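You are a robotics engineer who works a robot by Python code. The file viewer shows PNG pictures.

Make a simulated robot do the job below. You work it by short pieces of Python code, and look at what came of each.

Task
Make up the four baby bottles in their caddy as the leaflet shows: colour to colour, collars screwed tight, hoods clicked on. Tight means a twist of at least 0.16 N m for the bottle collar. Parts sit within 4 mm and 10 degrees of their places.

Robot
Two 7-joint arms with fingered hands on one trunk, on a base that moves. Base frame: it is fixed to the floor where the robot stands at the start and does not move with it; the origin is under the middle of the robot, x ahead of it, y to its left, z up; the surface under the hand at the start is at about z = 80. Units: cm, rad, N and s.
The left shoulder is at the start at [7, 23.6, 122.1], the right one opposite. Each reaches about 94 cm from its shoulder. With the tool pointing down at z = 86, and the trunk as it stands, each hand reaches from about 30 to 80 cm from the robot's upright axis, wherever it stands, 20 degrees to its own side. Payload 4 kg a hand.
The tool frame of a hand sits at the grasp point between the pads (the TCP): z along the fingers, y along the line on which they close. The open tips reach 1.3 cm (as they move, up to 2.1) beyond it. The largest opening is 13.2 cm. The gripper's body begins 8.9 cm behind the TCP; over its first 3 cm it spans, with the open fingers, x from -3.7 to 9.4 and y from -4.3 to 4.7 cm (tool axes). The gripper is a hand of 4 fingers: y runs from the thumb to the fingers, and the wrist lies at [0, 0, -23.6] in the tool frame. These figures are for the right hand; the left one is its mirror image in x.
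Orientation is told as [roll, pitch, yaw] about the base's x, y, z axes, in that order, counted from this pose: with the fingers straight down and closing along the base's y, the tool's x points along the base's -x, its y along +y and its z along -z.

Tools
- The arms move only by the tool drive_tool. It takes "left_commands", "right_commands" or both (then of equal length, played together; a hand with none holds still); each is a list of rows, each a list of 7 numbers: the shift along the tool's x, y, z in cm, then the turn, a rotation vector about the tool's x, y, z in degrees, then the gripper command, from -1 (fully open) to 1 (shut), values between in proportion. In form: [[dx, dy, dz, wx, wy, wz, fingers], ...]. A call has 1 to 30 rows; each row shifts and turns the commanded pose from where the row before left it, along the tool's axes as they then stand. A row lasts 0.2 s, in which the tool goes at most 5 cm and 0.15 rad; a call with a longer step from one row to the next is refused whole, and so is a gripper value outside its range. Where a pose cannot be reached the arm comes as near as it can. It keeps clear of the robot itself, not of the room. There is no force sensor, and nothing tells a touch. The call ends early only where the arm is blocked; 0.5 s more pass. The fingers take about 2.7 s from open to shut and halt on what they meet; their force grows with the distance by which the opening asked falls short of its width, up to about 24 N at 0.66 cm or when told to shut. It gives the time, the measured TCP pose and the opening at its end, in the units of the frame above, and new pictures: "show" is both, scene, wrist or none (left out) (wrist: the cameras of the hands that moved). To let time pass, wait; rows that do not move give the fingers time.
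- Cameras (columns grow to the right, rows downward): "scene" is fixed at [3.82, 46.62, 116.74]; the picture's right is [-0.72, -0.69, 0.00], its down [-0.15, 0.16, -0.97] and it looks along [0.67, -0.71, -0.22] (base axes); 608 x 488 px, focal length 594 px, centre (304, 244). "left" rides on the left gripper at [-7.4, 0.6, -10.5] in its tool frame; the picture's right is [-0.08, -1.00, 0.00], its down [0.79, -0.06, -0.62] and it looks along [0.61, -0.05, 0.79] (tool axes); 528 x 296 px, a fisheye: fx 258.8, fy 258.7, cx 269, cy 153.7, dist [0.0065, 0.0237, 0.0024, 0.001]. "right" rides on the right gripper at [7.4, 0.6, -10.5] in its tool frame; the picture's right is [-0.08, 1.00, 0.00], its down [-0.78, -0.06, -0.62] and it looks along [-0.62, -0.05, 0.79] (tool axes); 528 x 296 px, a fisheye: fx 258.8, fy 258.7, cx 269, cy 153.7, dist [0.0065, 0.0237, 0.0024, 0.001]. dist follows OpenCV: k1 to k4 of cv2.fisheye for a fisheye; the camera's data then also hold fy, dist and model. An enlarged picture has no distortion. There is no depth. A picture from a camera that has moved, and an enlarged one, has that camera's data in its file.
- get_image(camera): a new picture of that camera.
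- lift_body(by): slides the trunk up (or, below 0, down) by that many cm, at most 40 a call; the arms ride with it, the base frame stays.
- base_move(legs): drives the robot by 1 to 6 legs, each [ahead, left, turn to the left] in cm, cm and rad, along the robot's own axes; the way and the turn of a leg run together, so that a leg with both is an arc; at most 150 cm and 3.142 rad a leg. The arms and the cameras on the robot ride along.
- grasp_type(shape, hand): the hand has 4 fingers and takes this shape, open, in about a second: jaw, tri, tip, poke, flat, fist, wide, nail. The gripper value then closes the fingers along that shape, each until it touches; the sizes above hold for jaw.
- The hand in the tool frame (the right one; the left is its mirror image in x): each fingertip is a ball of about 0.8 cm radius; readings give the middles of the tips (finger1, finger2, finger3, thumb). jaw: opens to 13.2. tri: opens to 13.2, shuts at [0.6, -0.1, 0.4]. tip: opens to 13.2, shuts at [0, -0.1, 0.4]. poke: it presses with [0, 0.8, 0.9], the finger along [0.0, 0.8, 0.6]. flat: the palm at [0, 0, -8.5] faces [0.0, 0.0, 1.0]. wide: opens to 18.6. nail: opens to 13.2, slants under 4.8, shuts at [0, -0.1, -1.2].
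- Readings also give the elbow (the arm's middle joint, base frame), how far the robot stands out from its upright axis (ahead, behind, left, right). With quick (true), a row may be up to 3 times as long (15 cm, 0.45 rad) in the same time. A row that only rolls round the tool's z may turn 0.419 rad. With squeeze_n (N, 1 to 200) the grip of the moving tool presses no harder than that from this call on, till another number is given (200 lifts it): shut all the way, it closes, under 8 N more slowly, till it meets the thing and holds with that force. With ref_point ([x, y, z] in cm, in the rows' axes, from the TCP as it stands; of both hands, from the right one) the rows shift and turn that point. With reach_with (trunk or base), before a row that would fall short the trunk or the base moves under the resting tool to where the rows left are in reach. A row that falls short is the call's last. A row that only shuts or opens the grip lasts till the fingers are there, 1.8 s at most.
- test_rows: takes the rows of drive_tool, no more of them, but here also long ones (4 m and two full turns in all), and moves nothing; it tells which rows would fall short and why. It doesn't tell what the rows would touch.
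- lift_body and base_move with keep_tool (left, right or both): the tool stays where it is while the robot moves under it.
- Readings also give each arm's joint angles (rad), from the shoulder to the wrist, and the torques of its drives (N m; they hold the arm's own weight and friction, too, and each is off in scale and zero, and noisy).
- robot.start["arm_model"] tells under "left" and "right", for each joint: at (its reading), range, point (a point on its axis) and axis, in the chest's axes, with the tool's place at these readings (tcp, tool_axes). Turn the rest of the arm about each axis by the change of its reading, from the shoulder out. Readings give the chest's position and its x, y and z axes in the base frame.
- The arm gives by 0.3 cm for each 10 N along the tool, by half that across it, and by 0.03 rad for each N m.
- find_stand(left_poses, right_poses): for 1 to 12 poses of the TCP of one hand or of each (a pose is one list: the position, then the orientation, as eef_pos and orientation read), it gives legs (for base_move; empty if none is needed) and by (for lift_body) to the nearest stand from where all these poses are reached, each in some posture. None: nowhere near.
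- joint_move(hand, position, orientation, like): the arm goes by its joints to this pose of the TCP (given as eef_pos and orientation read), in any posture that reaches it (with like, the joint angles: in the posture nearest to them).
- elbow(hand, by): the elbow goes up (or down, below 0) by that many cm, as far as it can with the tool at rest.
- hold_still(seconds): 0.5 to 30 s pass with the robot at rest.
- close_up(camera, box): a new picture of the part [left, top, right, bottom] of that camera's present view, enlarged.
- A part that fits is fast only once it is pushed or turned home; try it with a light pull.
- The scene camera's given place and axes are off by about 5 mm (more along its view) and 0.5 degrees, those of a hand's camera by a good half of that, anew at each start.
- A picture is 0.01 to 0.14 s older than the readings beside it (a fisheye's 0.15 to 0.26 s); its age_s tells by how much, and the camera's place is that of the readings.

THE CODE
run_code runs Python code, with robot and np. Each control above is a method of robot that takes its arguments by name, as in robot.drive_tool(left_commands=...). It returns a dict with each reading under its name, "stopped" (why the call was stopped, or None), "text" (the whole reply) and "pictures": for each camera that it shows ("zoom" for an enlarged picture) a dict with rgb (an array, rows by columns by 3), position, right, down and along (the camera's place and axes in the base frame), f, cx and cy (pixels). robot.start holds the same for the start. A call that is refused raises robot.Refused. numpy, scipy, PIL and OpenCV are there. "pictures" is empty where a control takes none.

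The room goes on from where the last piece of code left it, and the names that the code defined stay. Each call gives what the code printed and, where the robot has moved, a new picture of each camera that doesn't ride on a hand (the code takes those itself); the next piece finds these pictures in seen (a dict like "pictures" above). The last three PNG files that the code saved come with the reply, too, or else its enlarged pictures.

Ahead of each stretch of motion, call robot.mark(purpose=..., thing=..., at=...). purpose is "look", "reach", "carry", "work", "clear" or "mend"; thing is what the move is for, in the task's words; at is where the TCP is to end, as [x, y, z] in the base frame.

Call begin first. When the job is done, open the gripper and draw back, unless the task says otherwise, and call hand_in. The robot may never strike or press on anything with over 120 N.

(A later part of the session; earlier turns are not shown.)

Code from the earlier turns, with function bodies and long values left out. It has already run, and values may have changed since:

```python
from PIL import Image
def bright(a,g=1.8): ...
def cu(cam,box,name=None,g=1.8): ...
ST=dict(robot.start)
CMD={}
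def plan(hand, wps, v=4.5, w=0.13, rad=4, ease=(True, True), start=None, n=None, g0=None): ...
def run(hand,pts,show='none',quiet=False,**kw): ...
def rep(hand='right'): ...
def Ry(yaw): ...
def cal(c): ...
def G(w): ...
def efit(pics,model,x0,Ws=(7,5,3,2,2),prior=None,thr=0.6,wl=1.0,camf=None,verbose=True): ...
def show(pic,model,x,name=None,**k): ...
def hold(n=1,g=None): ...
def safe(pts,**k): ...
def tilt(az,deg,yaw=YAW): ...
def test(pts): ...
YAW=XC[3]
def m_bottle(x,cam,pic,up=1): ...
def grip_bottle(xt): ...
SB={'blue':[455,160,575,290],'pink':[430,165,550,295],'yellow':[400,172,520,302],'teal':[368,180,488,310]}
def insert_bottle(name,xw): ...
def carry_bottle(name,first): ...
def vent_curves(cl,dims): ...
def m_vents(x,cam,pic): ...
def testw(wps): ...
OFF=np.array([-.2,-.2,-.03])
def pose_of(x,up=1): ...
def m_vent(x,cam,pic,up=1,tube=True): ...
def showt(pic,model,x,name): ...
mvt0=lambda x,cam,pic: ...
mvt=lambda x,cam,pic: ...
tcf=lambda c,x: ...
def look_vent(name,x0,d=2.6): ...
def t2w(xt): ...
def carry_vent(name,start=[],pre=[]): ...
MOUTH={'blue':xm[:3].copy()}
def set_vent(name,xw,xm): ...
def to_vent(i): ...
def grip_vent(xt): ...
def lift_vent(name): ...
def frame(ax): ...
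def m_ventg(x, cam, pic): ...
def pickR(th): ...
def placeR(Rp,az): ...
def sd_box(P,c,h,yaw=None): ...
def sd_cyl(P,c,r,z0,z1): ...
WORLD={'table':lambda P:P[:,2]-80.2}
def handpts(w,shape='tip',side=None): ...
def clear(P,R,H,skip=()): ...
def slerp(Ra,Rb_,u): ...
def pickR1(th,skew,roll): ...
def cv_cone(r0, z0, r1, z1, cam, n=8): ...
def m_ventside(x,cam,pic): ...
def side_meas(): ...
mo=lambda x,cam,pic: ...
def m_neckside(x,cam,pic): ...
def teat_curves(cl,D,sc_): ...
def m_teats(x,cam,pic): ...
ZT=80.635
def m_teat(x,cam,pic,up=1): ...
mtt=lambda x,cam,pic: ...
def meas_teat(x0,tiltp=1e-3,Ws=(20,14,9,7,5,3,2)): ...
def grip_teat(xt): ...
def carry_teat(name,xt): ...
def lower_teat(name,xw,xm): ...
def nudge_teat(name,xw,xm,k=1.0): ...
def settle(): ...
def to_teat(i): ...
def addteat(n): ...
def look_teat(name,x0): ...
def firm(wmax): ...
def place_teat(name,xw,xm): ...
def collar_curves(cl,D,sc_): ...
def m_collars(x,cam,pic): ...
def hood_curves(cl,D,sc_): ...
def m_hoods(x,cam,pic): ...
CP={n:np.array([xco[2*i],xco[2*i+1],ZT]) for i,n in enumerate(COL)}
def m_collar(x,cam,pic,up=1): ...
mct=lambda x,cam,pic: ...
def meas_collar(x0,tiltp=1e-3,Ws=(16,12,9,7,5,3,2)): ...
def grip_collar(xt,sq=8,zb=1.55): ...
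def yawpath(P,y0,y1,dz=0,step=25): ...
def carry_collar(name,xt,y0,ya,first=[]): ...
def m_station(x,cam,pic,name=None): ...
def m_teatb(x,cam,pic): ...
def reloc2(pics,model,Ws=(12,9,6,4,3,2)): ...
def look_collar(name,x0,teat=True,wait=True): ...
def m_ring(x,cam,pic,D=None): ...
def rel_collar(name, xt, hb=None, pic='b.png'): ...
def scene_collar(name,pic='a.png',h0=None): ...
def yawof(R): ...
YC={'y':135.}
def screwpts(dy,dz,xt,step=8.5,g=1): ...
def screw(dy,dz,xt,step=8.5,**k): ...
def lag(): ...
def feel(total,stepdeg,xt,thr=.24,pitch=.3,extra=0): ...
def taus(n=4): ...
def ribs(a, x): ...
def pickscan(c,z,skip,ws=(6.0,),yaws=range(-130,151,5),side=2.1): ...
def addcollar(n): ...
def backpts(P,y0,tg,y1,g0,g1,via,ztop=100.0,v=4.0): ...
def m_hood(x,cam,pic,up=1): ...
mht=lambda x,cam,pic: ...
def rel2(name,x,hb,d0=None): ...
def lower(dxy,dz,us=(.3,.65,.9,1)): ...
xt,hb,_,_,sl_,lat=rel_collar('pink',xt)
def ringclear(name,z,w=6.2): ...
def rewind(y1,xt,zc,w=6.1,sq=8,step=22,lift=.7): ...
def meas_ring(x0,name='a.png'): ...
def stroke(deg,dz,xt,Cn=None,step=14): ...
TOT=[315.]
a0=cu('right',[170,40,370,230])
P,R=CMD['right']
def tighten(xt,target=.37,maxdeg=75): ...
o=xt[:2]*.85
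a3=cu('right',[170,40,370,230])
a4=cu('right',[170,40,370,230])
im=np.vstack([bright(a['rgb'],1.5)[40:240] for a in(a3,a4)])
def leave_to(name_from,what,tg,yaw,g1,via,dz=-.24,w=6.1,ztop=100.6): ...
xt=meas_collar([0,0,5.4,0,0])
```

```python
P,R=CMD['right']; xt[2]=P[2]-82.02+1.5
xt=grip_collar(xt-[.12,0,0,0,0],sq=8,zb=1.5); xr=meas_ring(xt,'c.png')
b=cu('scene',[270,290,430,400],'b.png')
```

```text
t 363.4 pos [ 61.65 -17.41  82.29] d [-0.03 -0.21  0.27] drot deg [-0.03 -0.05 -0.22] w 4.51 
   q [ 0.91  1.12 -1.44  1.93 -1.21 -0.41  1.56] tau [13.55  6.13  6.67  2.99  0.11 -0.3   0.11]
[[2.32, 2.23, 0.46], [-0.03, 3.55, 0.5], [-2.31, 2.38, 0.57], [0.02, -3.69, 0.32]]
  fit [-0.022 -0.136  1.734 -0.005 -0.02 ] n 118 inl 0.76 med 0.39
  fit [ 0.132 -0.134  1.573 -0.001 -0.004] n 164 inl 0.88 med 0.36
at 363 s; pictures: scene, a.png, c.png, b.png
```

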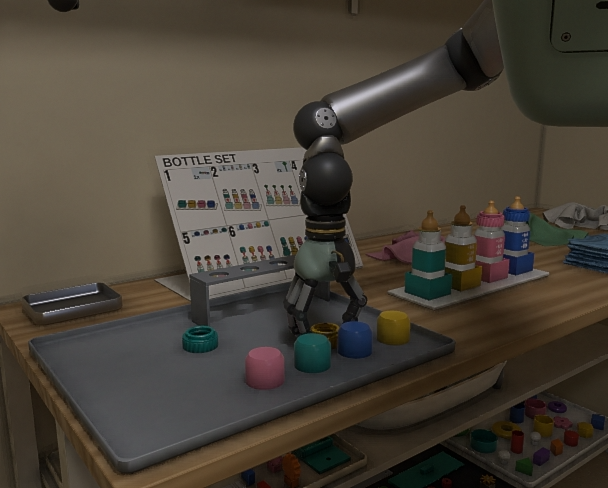

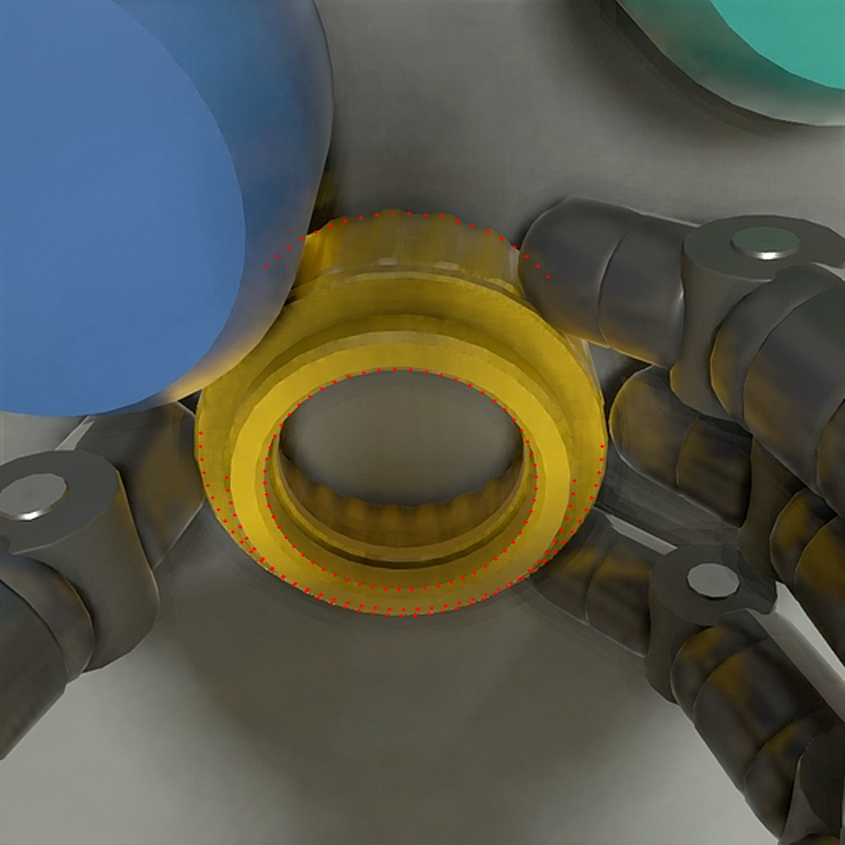

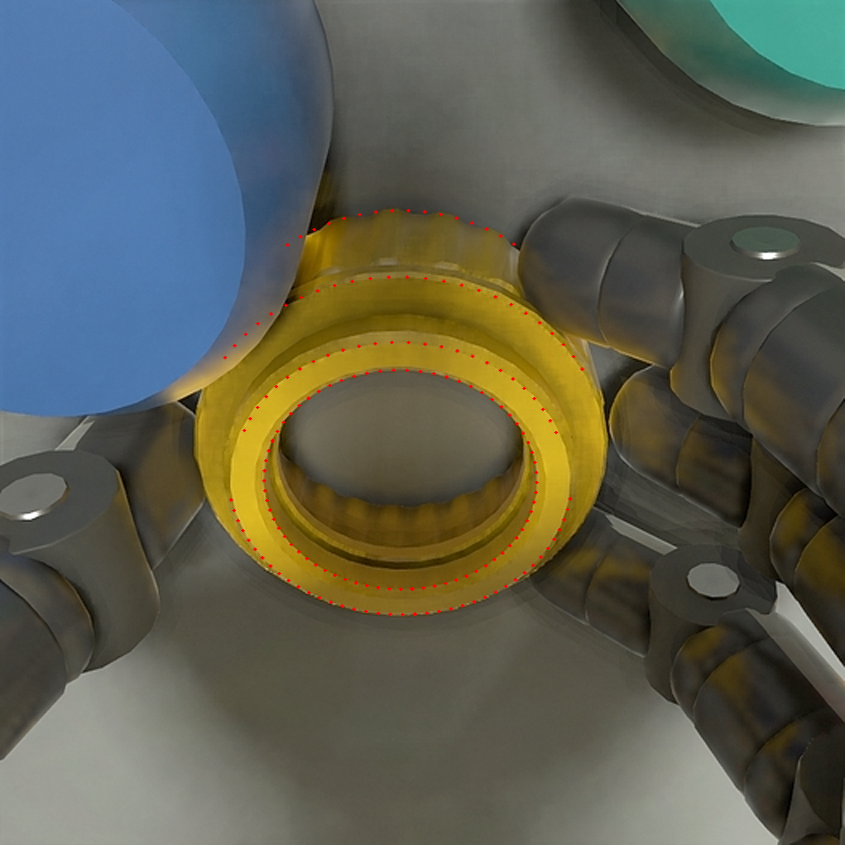

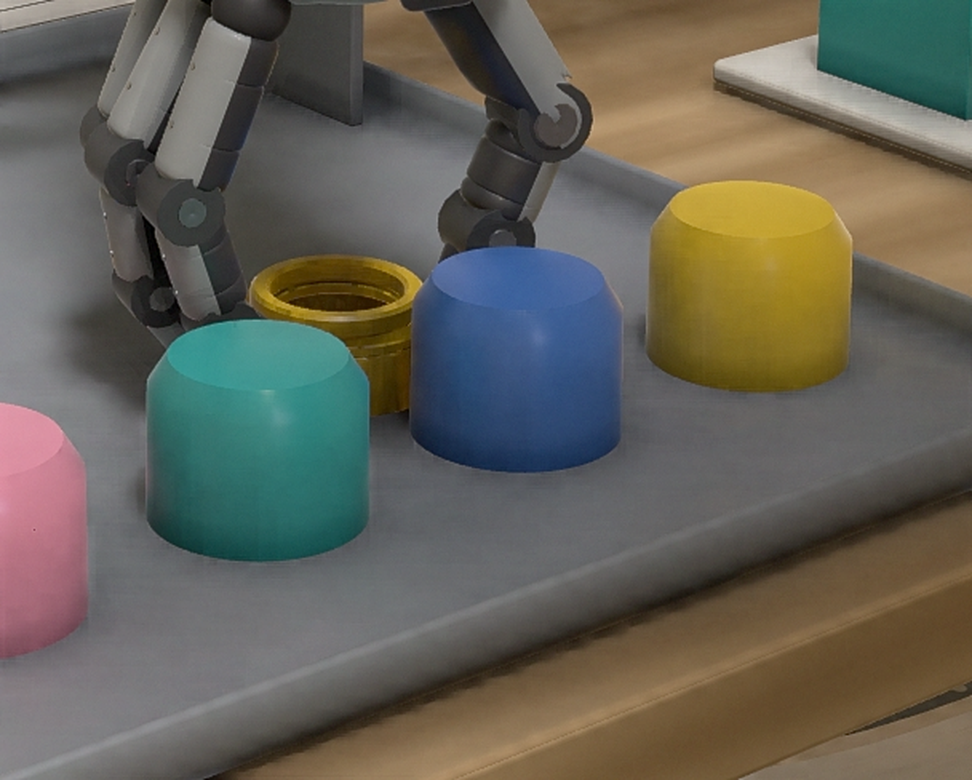

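```python
def carry2(name,what,xt,y0,ya,via,lift=[0,0,6.5],zu=95.9,ztop=100.1,HT=None,off=[.05,-.1],skip=(),v=4.0):
    P,R=CMD['right']; q=MOUTH[name]; Re=Ry(np.radians(y0)); e=np.r_[q[:2]+off,zu]-Re@xt[:3]; top=np.r_[e[:2],ztop]
    f=lambda u:np.radians(ya+(y0-ya)*u)
    wps=[(P+lift,R,1)]+[(p,tilt(np.radians(70),t,f(u)),1) for p,t,u in via]+[(top,Re,1)]
    pts=plan('right',wps,v=v,w=.135,rad=3)
    if HT is None: HT=np.vstack([handpts(5.3,'jaw',1.6)]+[[[2.4*np.cos(a_),2.4*np.sin(a_),1.3,.35] for a_ in np.arange(0,6.3,.3)]])
    c=min(clear(p_,R_,HT,skip=('tray','table',what+' '+name)+skip)[0] for p_,R_,_ in pts[2:]); print(len(pts),c); assert c[0]>.4
    pts=hold(1)+pts+plan('right',[(e,Re,1)],v=1.6,start=pts[-1][:2])
    robot.mark(purpose='carry',thing=name+' '+what,at=[q[0],q[1],94.5])
    r=safe(pts); WORLD.pop(what+' '+name); settle(); YC['y']=float(y0); print(ST['right_fingertips'])
def relc(name,xt):
    global lat
    x=meas_ring(xt,'b.png'); P,R=CMD['right']; b=SB[name]; s=cu('scene',[b[0]+15,b[1]+15,b[2]-15,b[1]+105])
    xs=efit([s],m_collar,np.r_[P+R@x[:3]-[.1,0,0],0,0],prior=[9,.02,9,.01,.01],Ws=(12,8,5,3,2),verbose=False); hb=xs[2]-MOUTH[name][2]
    v=MOUTH[name]-cal(s)['position']; v[2]=0; v/=np.linalg.norm(v); lat=np.array([v[1],-v[0],0])
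    xn=efit([s],lambda y,cam,pic:m_bottle(y,cam,pic),[*MOUTH[name],YAW,0,0],prior=[1,.02,.05,.2,.003,.003],Ws=(8,5,3,2),verbose=False)
    print('underside %.2f scene sideways %.2f'%(hb,(xn[:3]-xs[:3])@lat)); show(s,m_collar,xs,'c.png')
    d1,d2=rel2(name,x,hb); return x,hb,d1,d2
xt=xr
carry2('yellow','collar',xt,150,-27,[([67,-27,93.5],7,.3),([68.5,-42,99.5],9,.68),([66,-52,100.3],0,.93)],lift=[1.3,.1,6.5])
xt,hb,d1,d2=relc('yellow',xt)
```

```text
28 (1.17, 'top yellow', (-1.0, 2.0, 1.0))
t 371.2 pos [ 60.95 -56.62  97.68] d [-0.05 -0.07  0.21] drot deg [ 0.24  0.19 -0.06] w 4.23 
   q [ 0.78  1.93 -1.3   1.64 -1.07  0.23 -2.44] tau [ 2.56 14.64  6.71 -2.33  0.24 -0.39  0.03]
[[2.32, 2.15, 0.48], [-0.05, 3.21, 0.48], [-2.33, 2.13, 0.51], [0.0, -3.4, 0.27]]
  fit [ 0.145 -0.152  1.551  0.005 -0.004] n 167 inl 0.93 med 0.27
underside 2.54 scene sideways 0.03
bottle-collar [-0.01 -0.03] nipple-collar [-0.09  0.12] sideways band 0.03 nipple 0.02 yaw -0.4
at 372 s; pictures: scene, b.png, c.png, a.png
```

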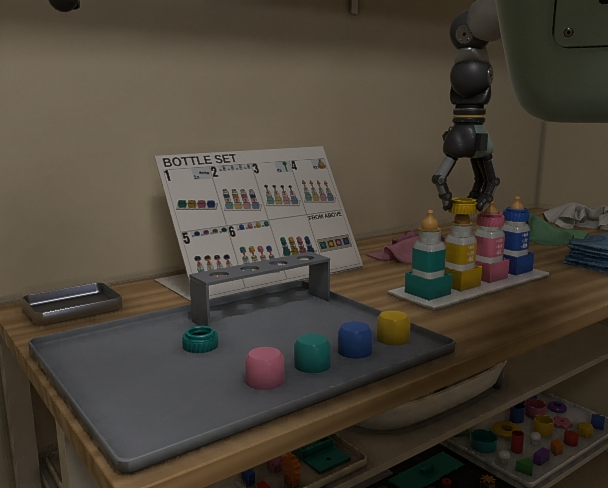

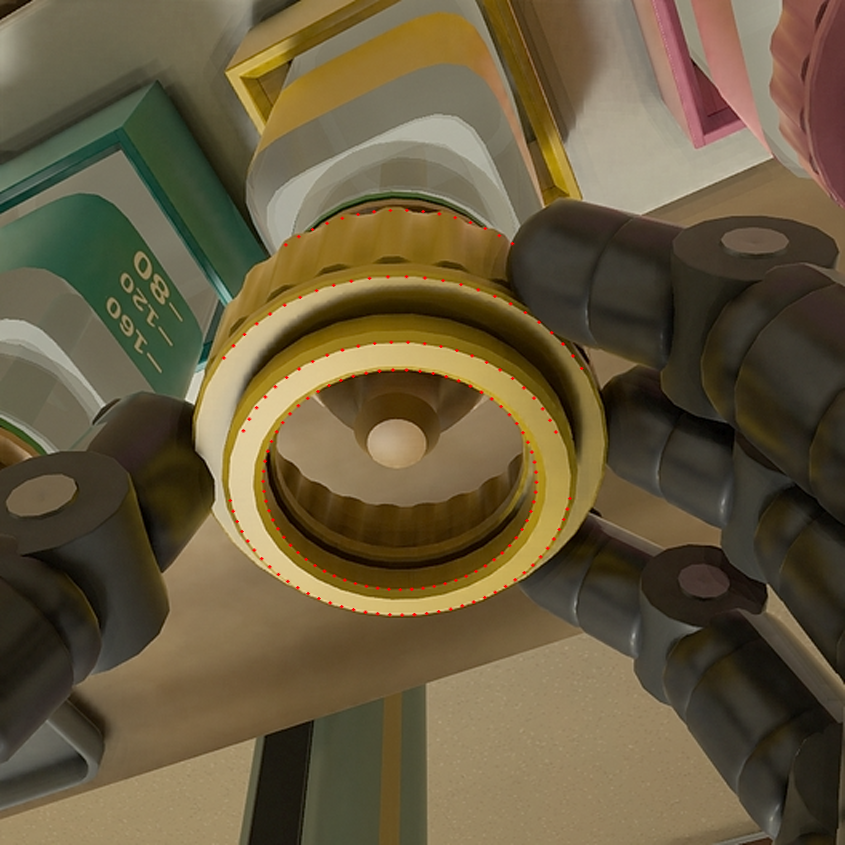

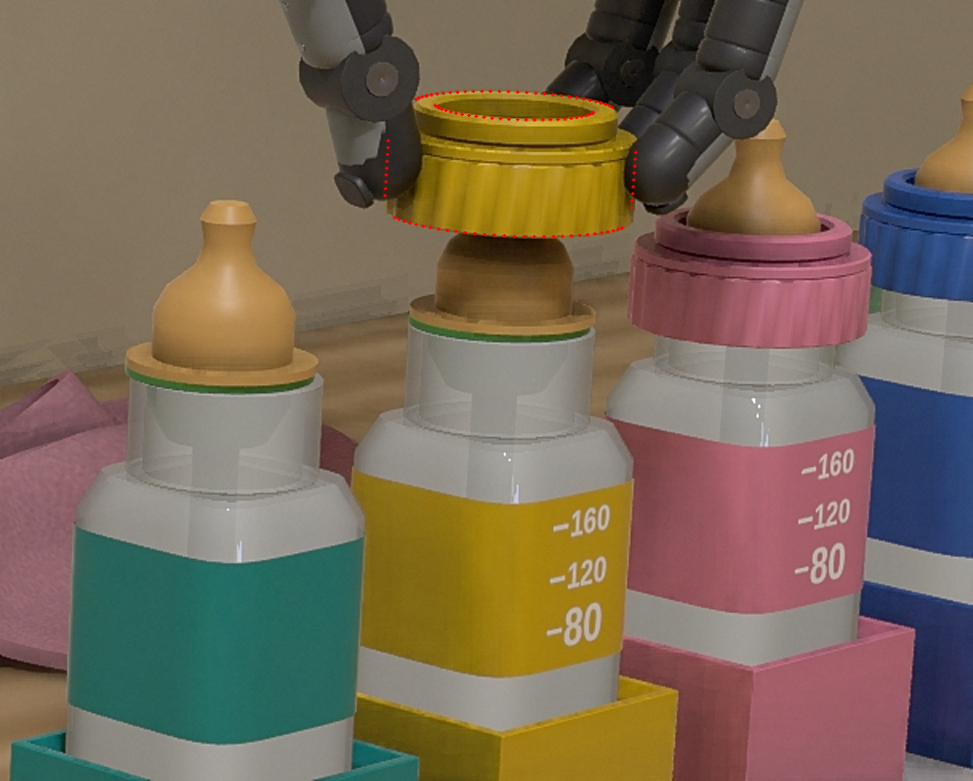

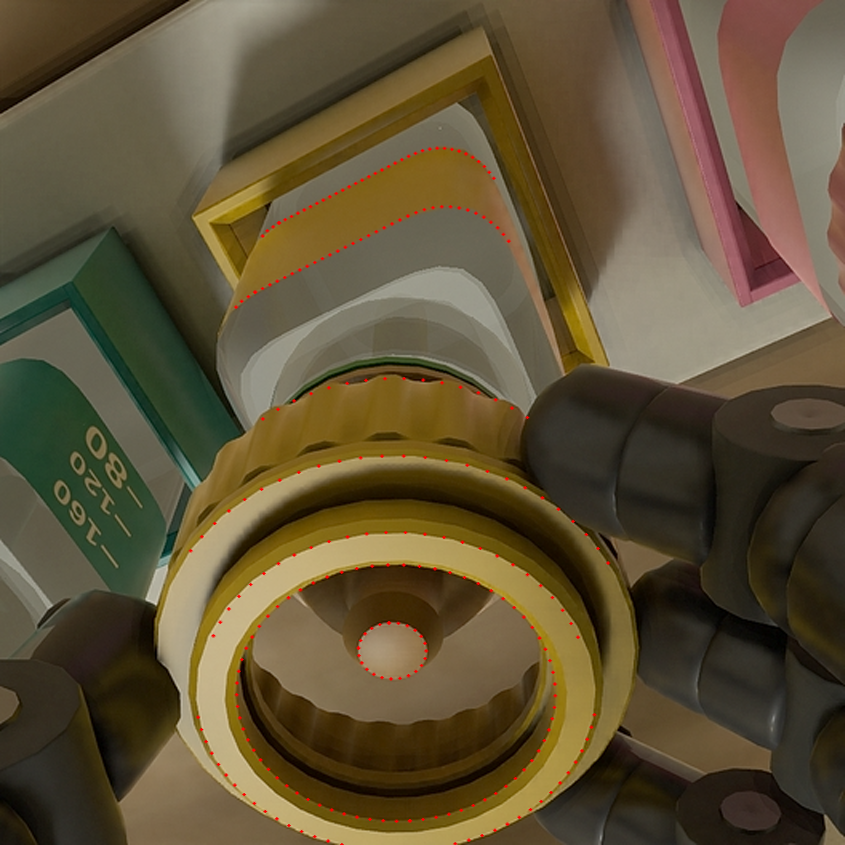

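```python
a=cu('scene',[205,155,275,215],'a.png'); b=cu('scene',[255,150,345,215],'b.png'); c=cu('scene',[225,205,365,275],'c.png')
```

```text
at 372 s; pictures: a.png, b.png, c.png
```

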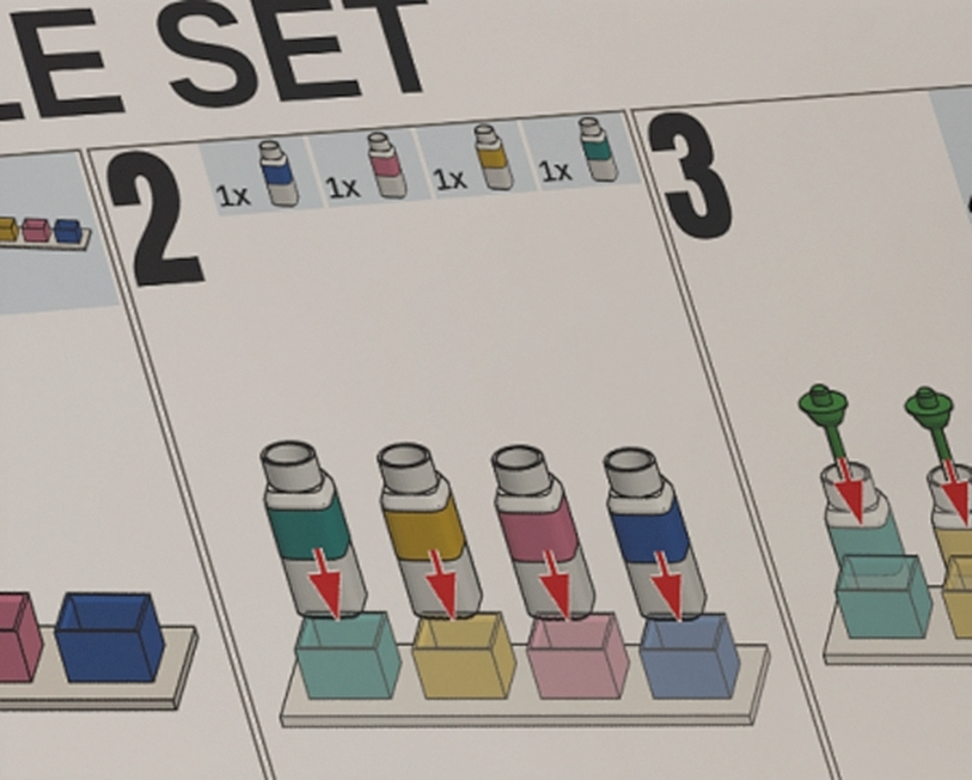

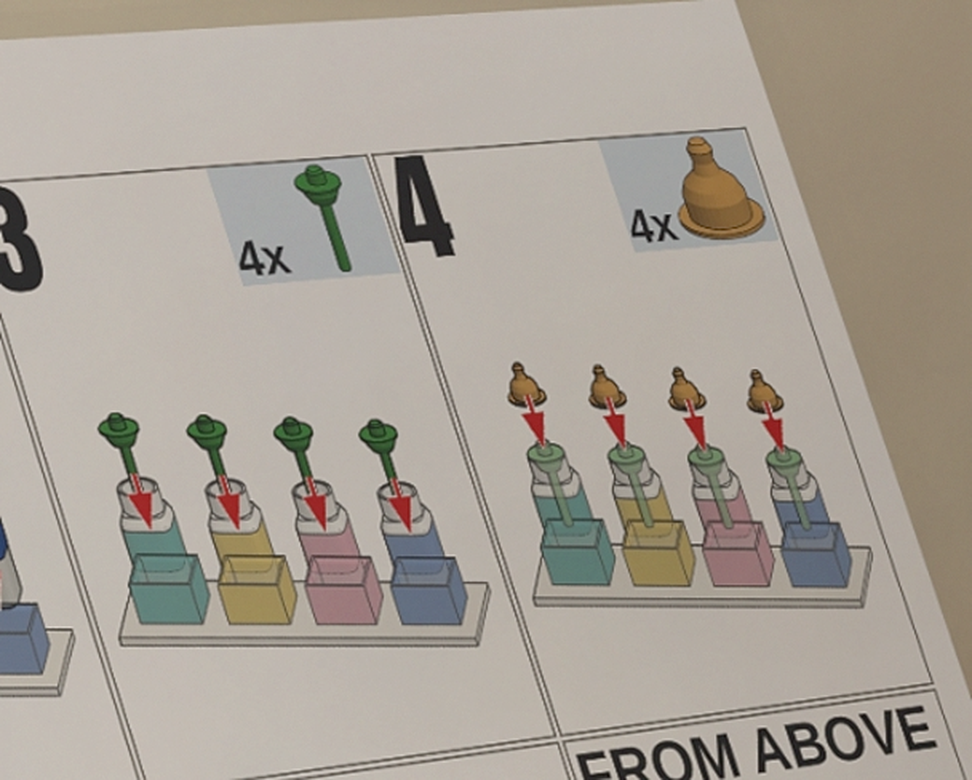

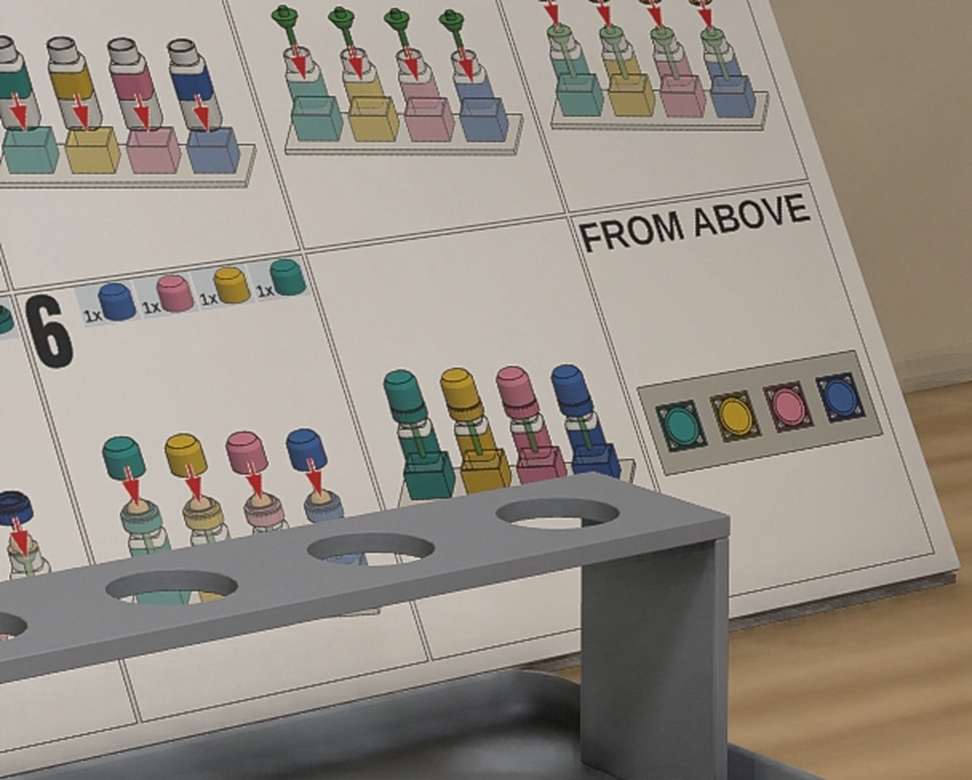

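```python
lower(np.array([-.07,.02]),-(hb+.49+.3),us=(.2,.45,.65,.8,.92,1))
h=scene_collar('yellow','b.png',h0=-.49); xt=meas_ring(xt); print(ST['right_fingertips'])
for d in(-310,-320): print(d,test(screwpts(d,-.1,xt,step=11.1)))
print(ringclear('yellow',94.2+.7,6.1))
```

```text
t 373.1 pos [ 60.84 -56.65  94.82] d [-0.09 -0.12  0.67] drot deg [ 0.36 -0.41 -0.11] w 4.22 
   q [ 0.76  1.9  -1.36  1.61 -0.98  0.21 -2.43] tau [ 1.11 11.71  4.08 -1.38  0.09 -0.52  0.06]
underside -0.41 cmd 0.59 collar dx 0.24 tilt [-0.73 -0.38] | bottle dx 0.17 dz 0.03 yaw -0.6 tilt [-0.27  0.44]
  fit [ 0.178 -0.184  1.354 -0.004 -0.01 ] n 116 inl 0.63 med 0.77
[[2.24, 2.07, 0.34], [-0.05, 3.21, 0.48], [-2.33, 2.13, 0.51], [0.0, -3.4, 0.27]]
-310 every row is in reach
-320 every row is in reach
(0.74, 'coll pink', (-2.0, 4.0, -0.0))
at 374 s; pictures: scene, b.png, a.png
```

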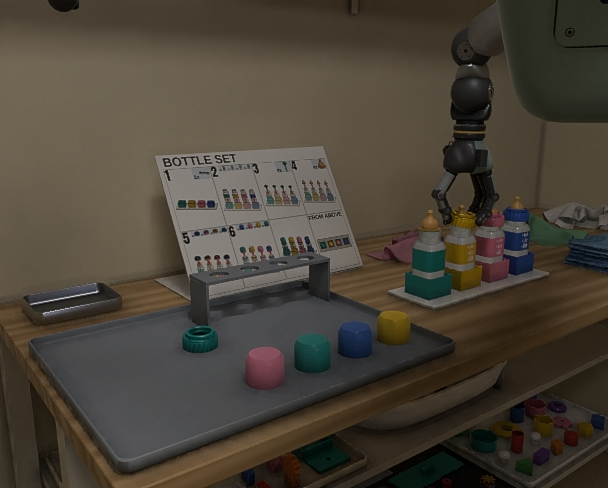

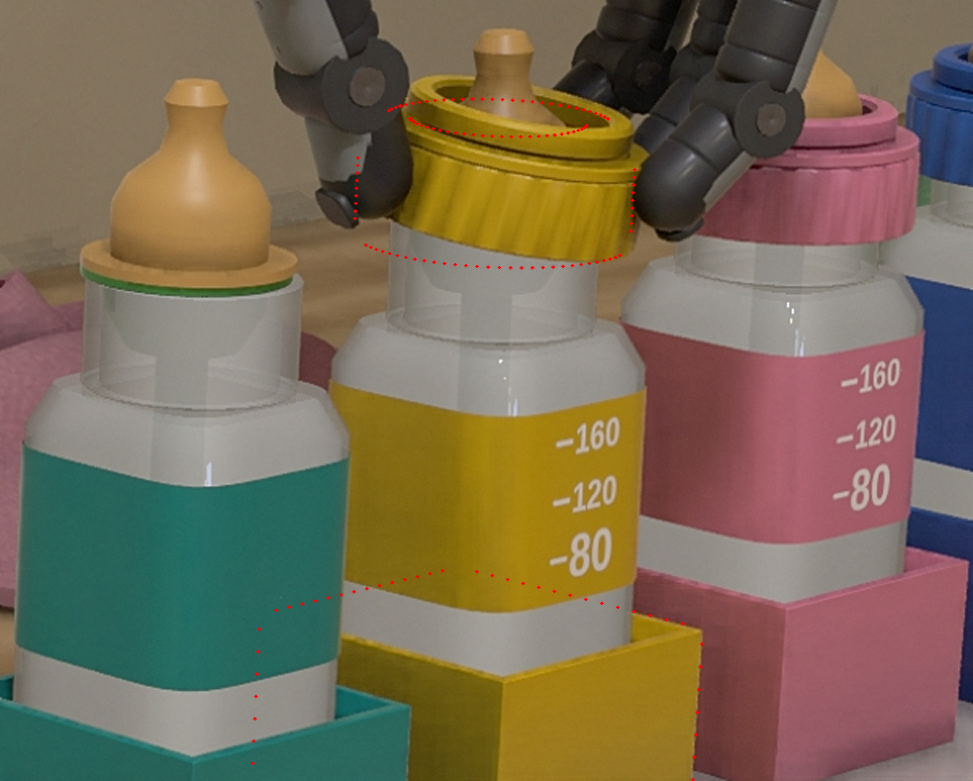

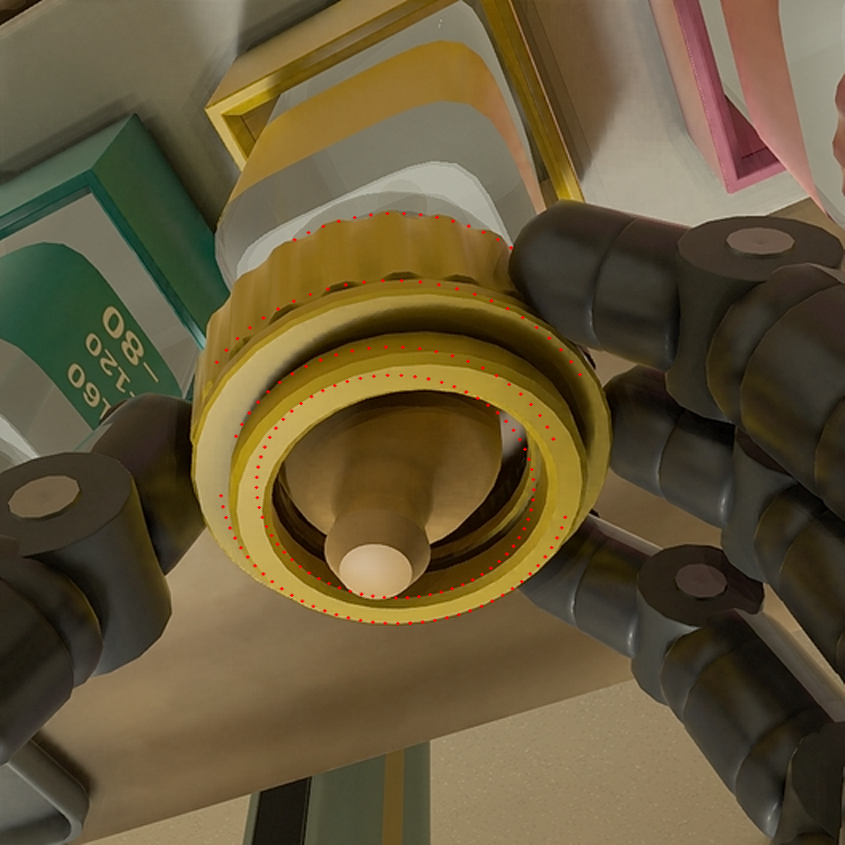

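```python
P,R=CMD['right']
a=cu('right',[170,40,370,230]); best=None
for t0 in([.1,.1],[-.1,.1],[.1,-.1],[-.1,-.1]):
    x=efit([a],m_ring,np.r_[xt[:3],t0],camf=tcf,prior=[9,9,9,1,1],Ws=(14,10,8,5,3,2,2))
s=cu('scene',[435,190,495,240],'c.png')
xs=efit([s],m_collar,np.r_[MOUTH['yellow']+[-.1,0,.1],.05,-.14],prior=[9,.05,9,1,1],Ws=(20,14,10,8,5,3,2)); show(s,m_collar,xs,'b.png')
print(xs[:3]-MOUTH['yellow'],np.degrees(xs[3:]))
```

```text
fit [ 0.307 -0.274  1.256  0.112  0.079] n 176 inl 0.85 med 0.31
  fit [ 0.398 -0.241  1.159 -0.079  0.128] n 114 inl 0.74 med 0.56
  fit [ 0.216 -0.312  1.268  0.164 -0.039] n 123 inl 0.73 med 0.63
  fit [ 0.273 -0.302  1.239 -0.086 -0.08 ] n 86 inl 0.63 med 0.70
  fit [ 61.264 -56.388  93.507   0.052  -0.146] n 82 inl 0.74 med 0.26
[ 0.13  0.01 -0.05] [ 2.99 -8.35]
at 374 s; pictures: c.png, b.png
```

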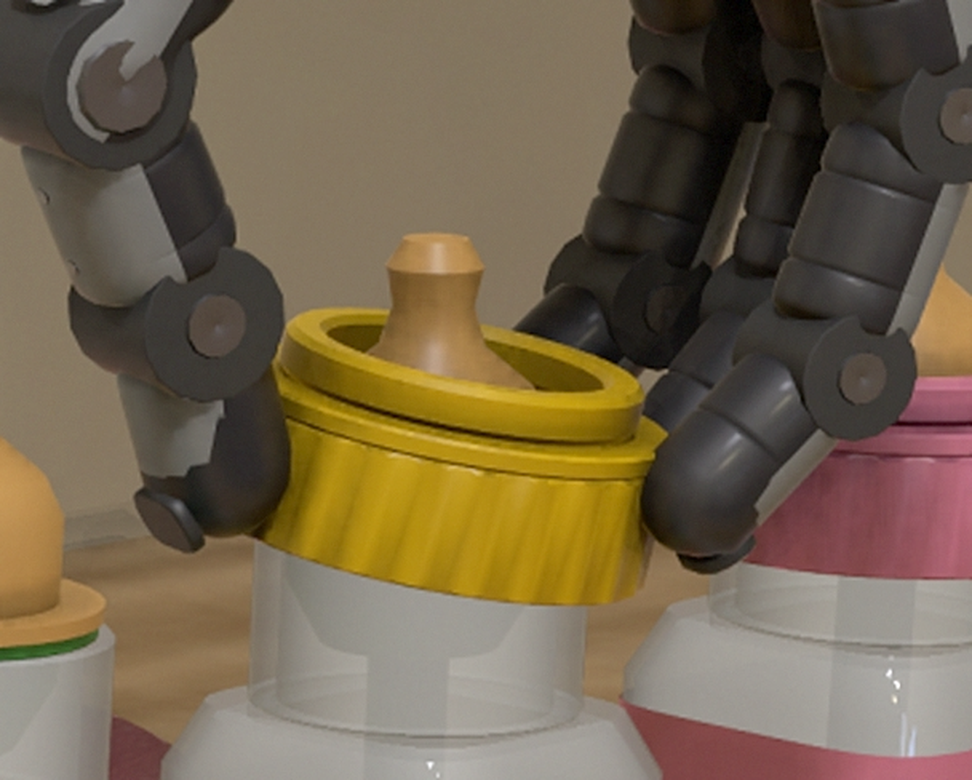

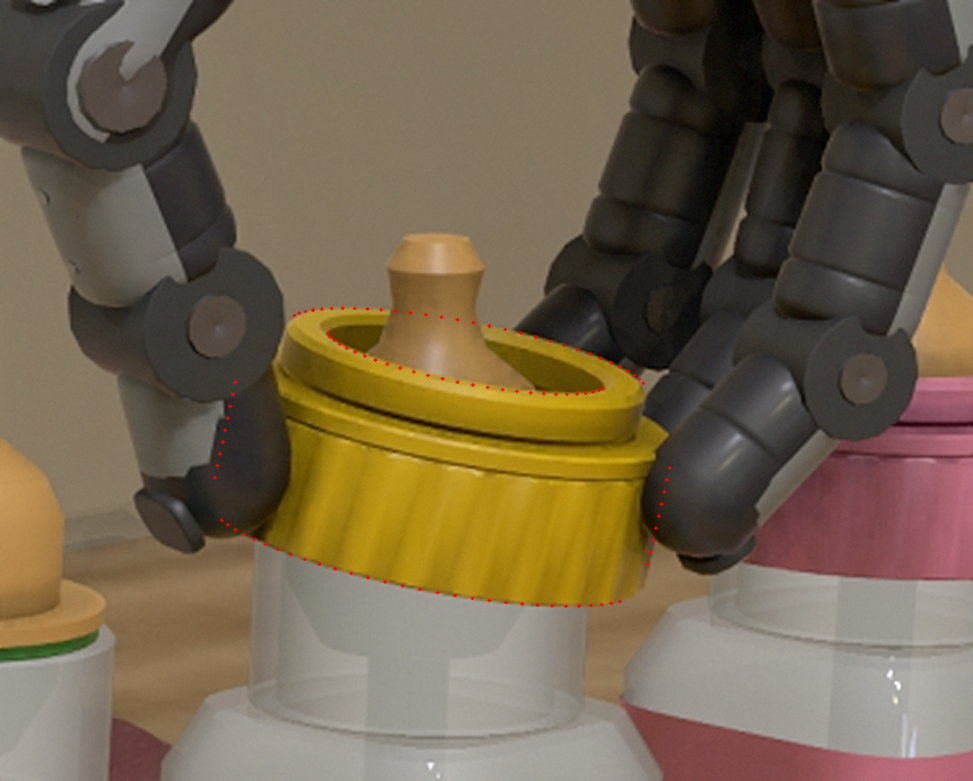

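```python
robot.mark(purpose='mend',thing='yellow collar',at=[61.1,-56.5,94.9])
P,R=CMD['right']; u=np.array([np.cos(np.radians(22)),np.sin(np.radians(22)),0])
run('right',[(P+[0,0,.4],R,1),(P+[0,0,.66],R,1),(P+[0,0,.66],R,1),(P+[0,0,.66]+.12*u,R,1),(P+[0,0,.66]+.22*u,R,1)]); settle()
def tilted(name,x0,xs0):
    a=cu('right',[170,40,370,230]); x=efit([a],m_ring,x0,camf=tcf,prior=[9,9,9,1,1],Ws=(8,5,3,2,2)); showt(a,m_ring,x,'a.png')
    b=SB[name]; s=cu('scene',[b[0]+20,b[1]+20,b[2]-20,b[1]+110])
    xs=efit([s],m_collar,np.r_[MOUTH[name]+xs0[:3],xs0[3:]],prior=[9,.05,9,1,1],Ws=(14,10,8,5,3,2))
    xn=efit([s],m_bottle,[*MOUTH[name],YAW,0,0],prior=[1,.02,.05,.2,.02,.02],Ws=(10,8,5,3,2),verbose=False)
    show(s,m_collar,xs,'b.png'); R=CMD['right'][1]
    print('collar',xs[:3]-MOUTH[name],'tilt scene',np.degrees(xs[3:]),'hand',np.degrees(R@np.r_[x[3:],0])[:2],'bottle',xn[:3]-MOUTH[name],np.degrees(xn[4:]))
    return x,xs,xn
x,xs,xn=tilted('yellow',np.array([.307,-.274,1.256,.112,.079]),np.array([.3,0,.1,.052,-.14]))
s=cu('scene',[435,190,495,240],'c.png')
```

```text
t 374.7 pos [ 60.9  -56.46  94.94] d [-0.24 -0.02  0.13] drot deg [ 0.16  0.17 -0.11] w 4.22 
   q [ 0.76  1.9  -1.35  1.62 -1.    0.21 -2.42] tau [ 2.72 14.11  6.95 -2.34  0.08 -0.37  0.08]
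  fit [ 0.243 -0.261  1.358  0.085  0.036] n 172 inl 0.92 med 0.27
  fit [ 61.35  -56.389  93.625   0.045  -0.089] n 91 inl 0.95 med 0.30
collar [0.22 0.01 0.07] tilt scene [ 2.58 -5.11] hand [ 3.16 -4.23] bottle [ 0.24 -0.    0.03] [-0.73  0.49]
at 375 s; pictures: scene, a.png, b.png, c.png
```

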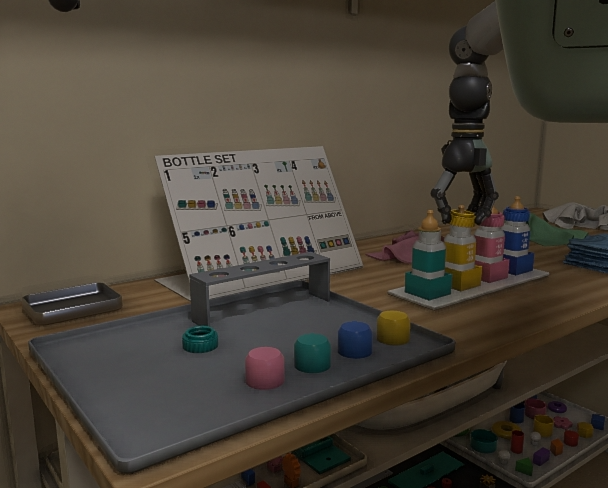

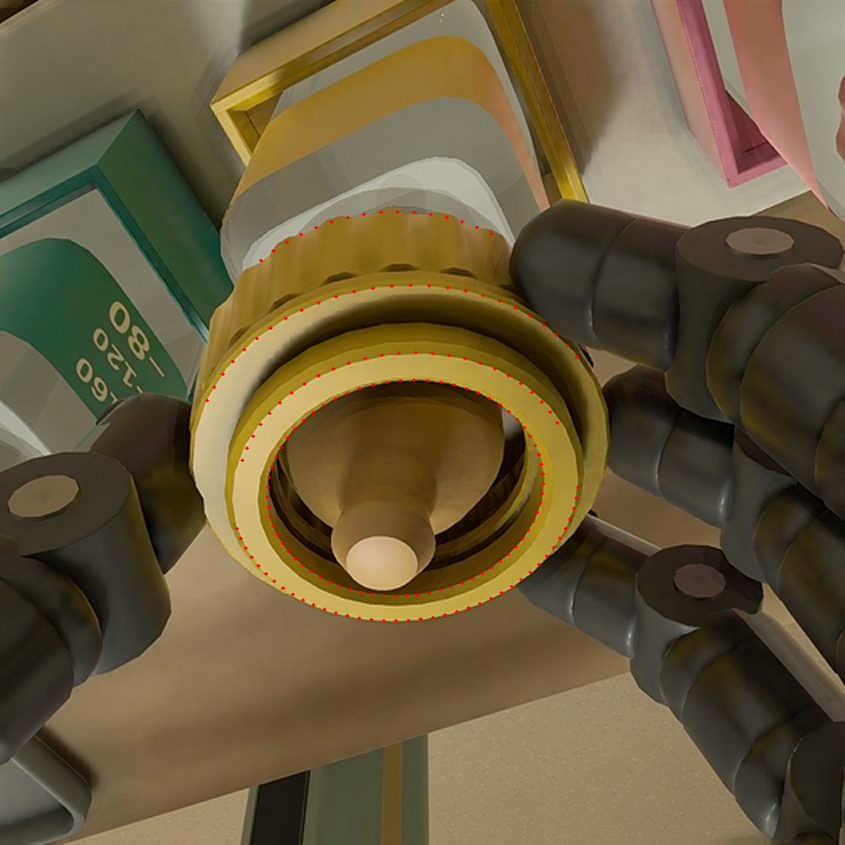

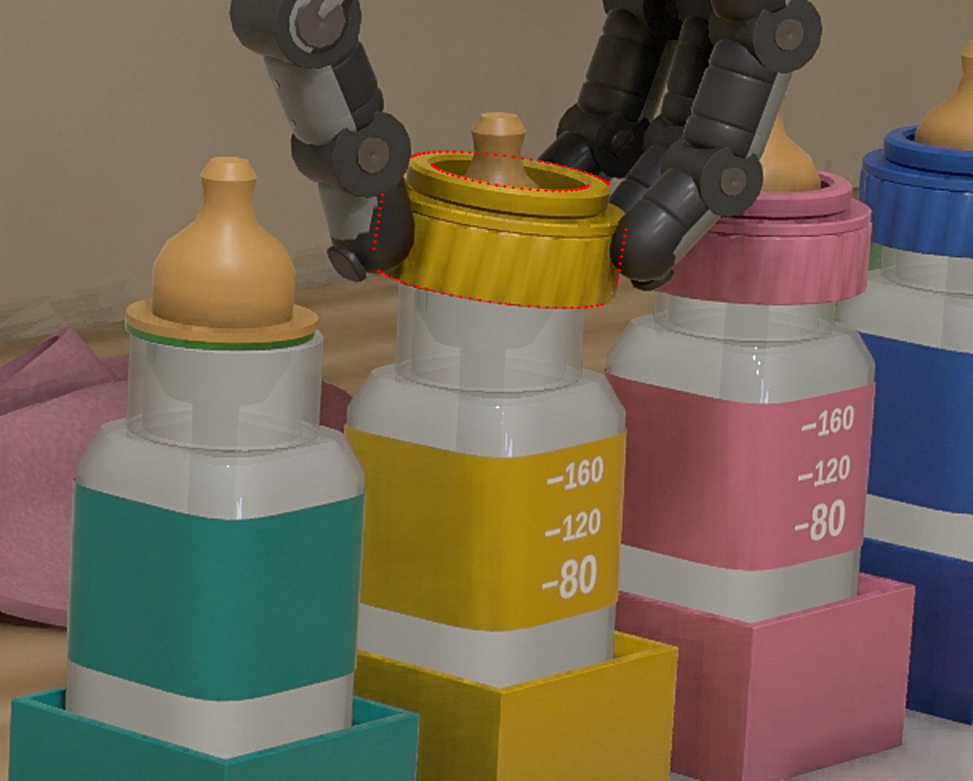

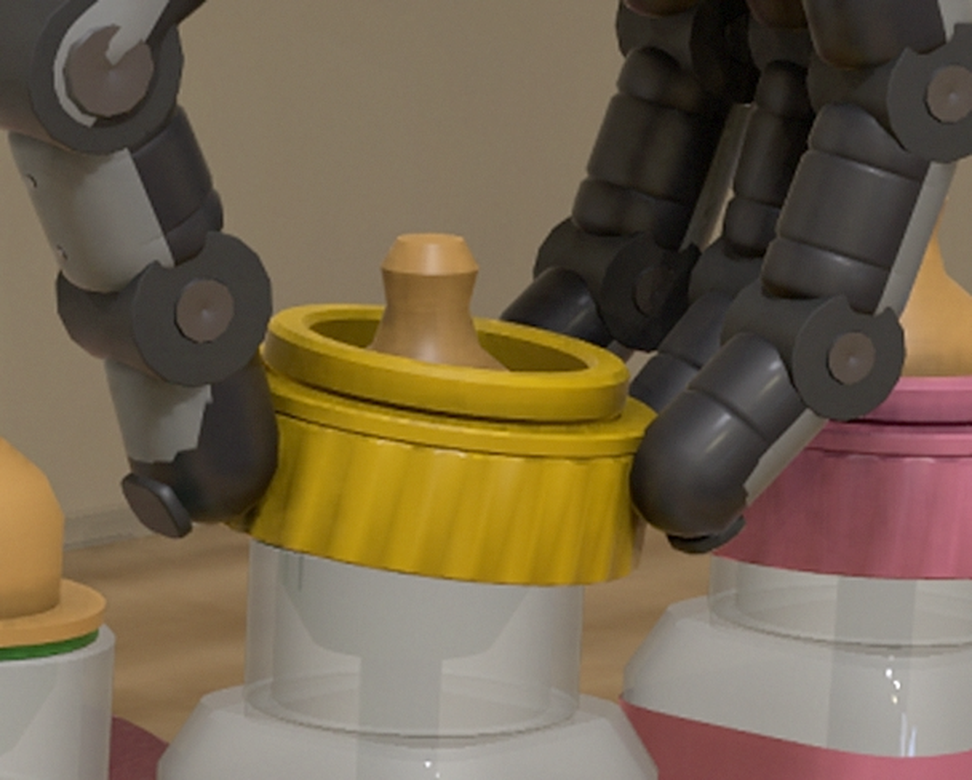

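```python
P,R=CMD['right']
run('right',[(P+[0,0,.3],R,1),(P+[0,0,.7],R,1),(P+[0,0,.9],R,1)]); settle()
x,xs,xn=tilted('yellow',x*[1,1,1,.7,.7]+[0,0,.05,0,0],np.array([.2,0,.9,.03,-.06]))
s=cu('scene',[440,200,485,237],'c.png')
```

```text
t 376.1 pos [ 61.05 -56.6   95.91] d [-0.09 -0.16  0.2 ] drot deg [ 0.16  0.17 -0.11] w 4.22 
   q [ 0.76  1.91 -1.33  1.63 -1.02  0.22 -2.42] tau [ 2.67 14.75  6.76 -2.32  0.09 -0.23  0.04]
  fit [ 0.234 -0.264  1.364  0.083  0.027] n 170 inl 0.92 med 0.26
  fit [ 61.426 -56.389  94.492   0.046  -0.083] n 94 inl 0.88 med 0.30
collar [0.29 0.01 0.93] tilt scene [ 2.66 -4.75] hand [ 3.35 -3.7 ] bottle [ 0.03 -0.    0.02] [-0.4  -0.36]
at 377 s; pictures: scene, a.png, b.png, c.png
```

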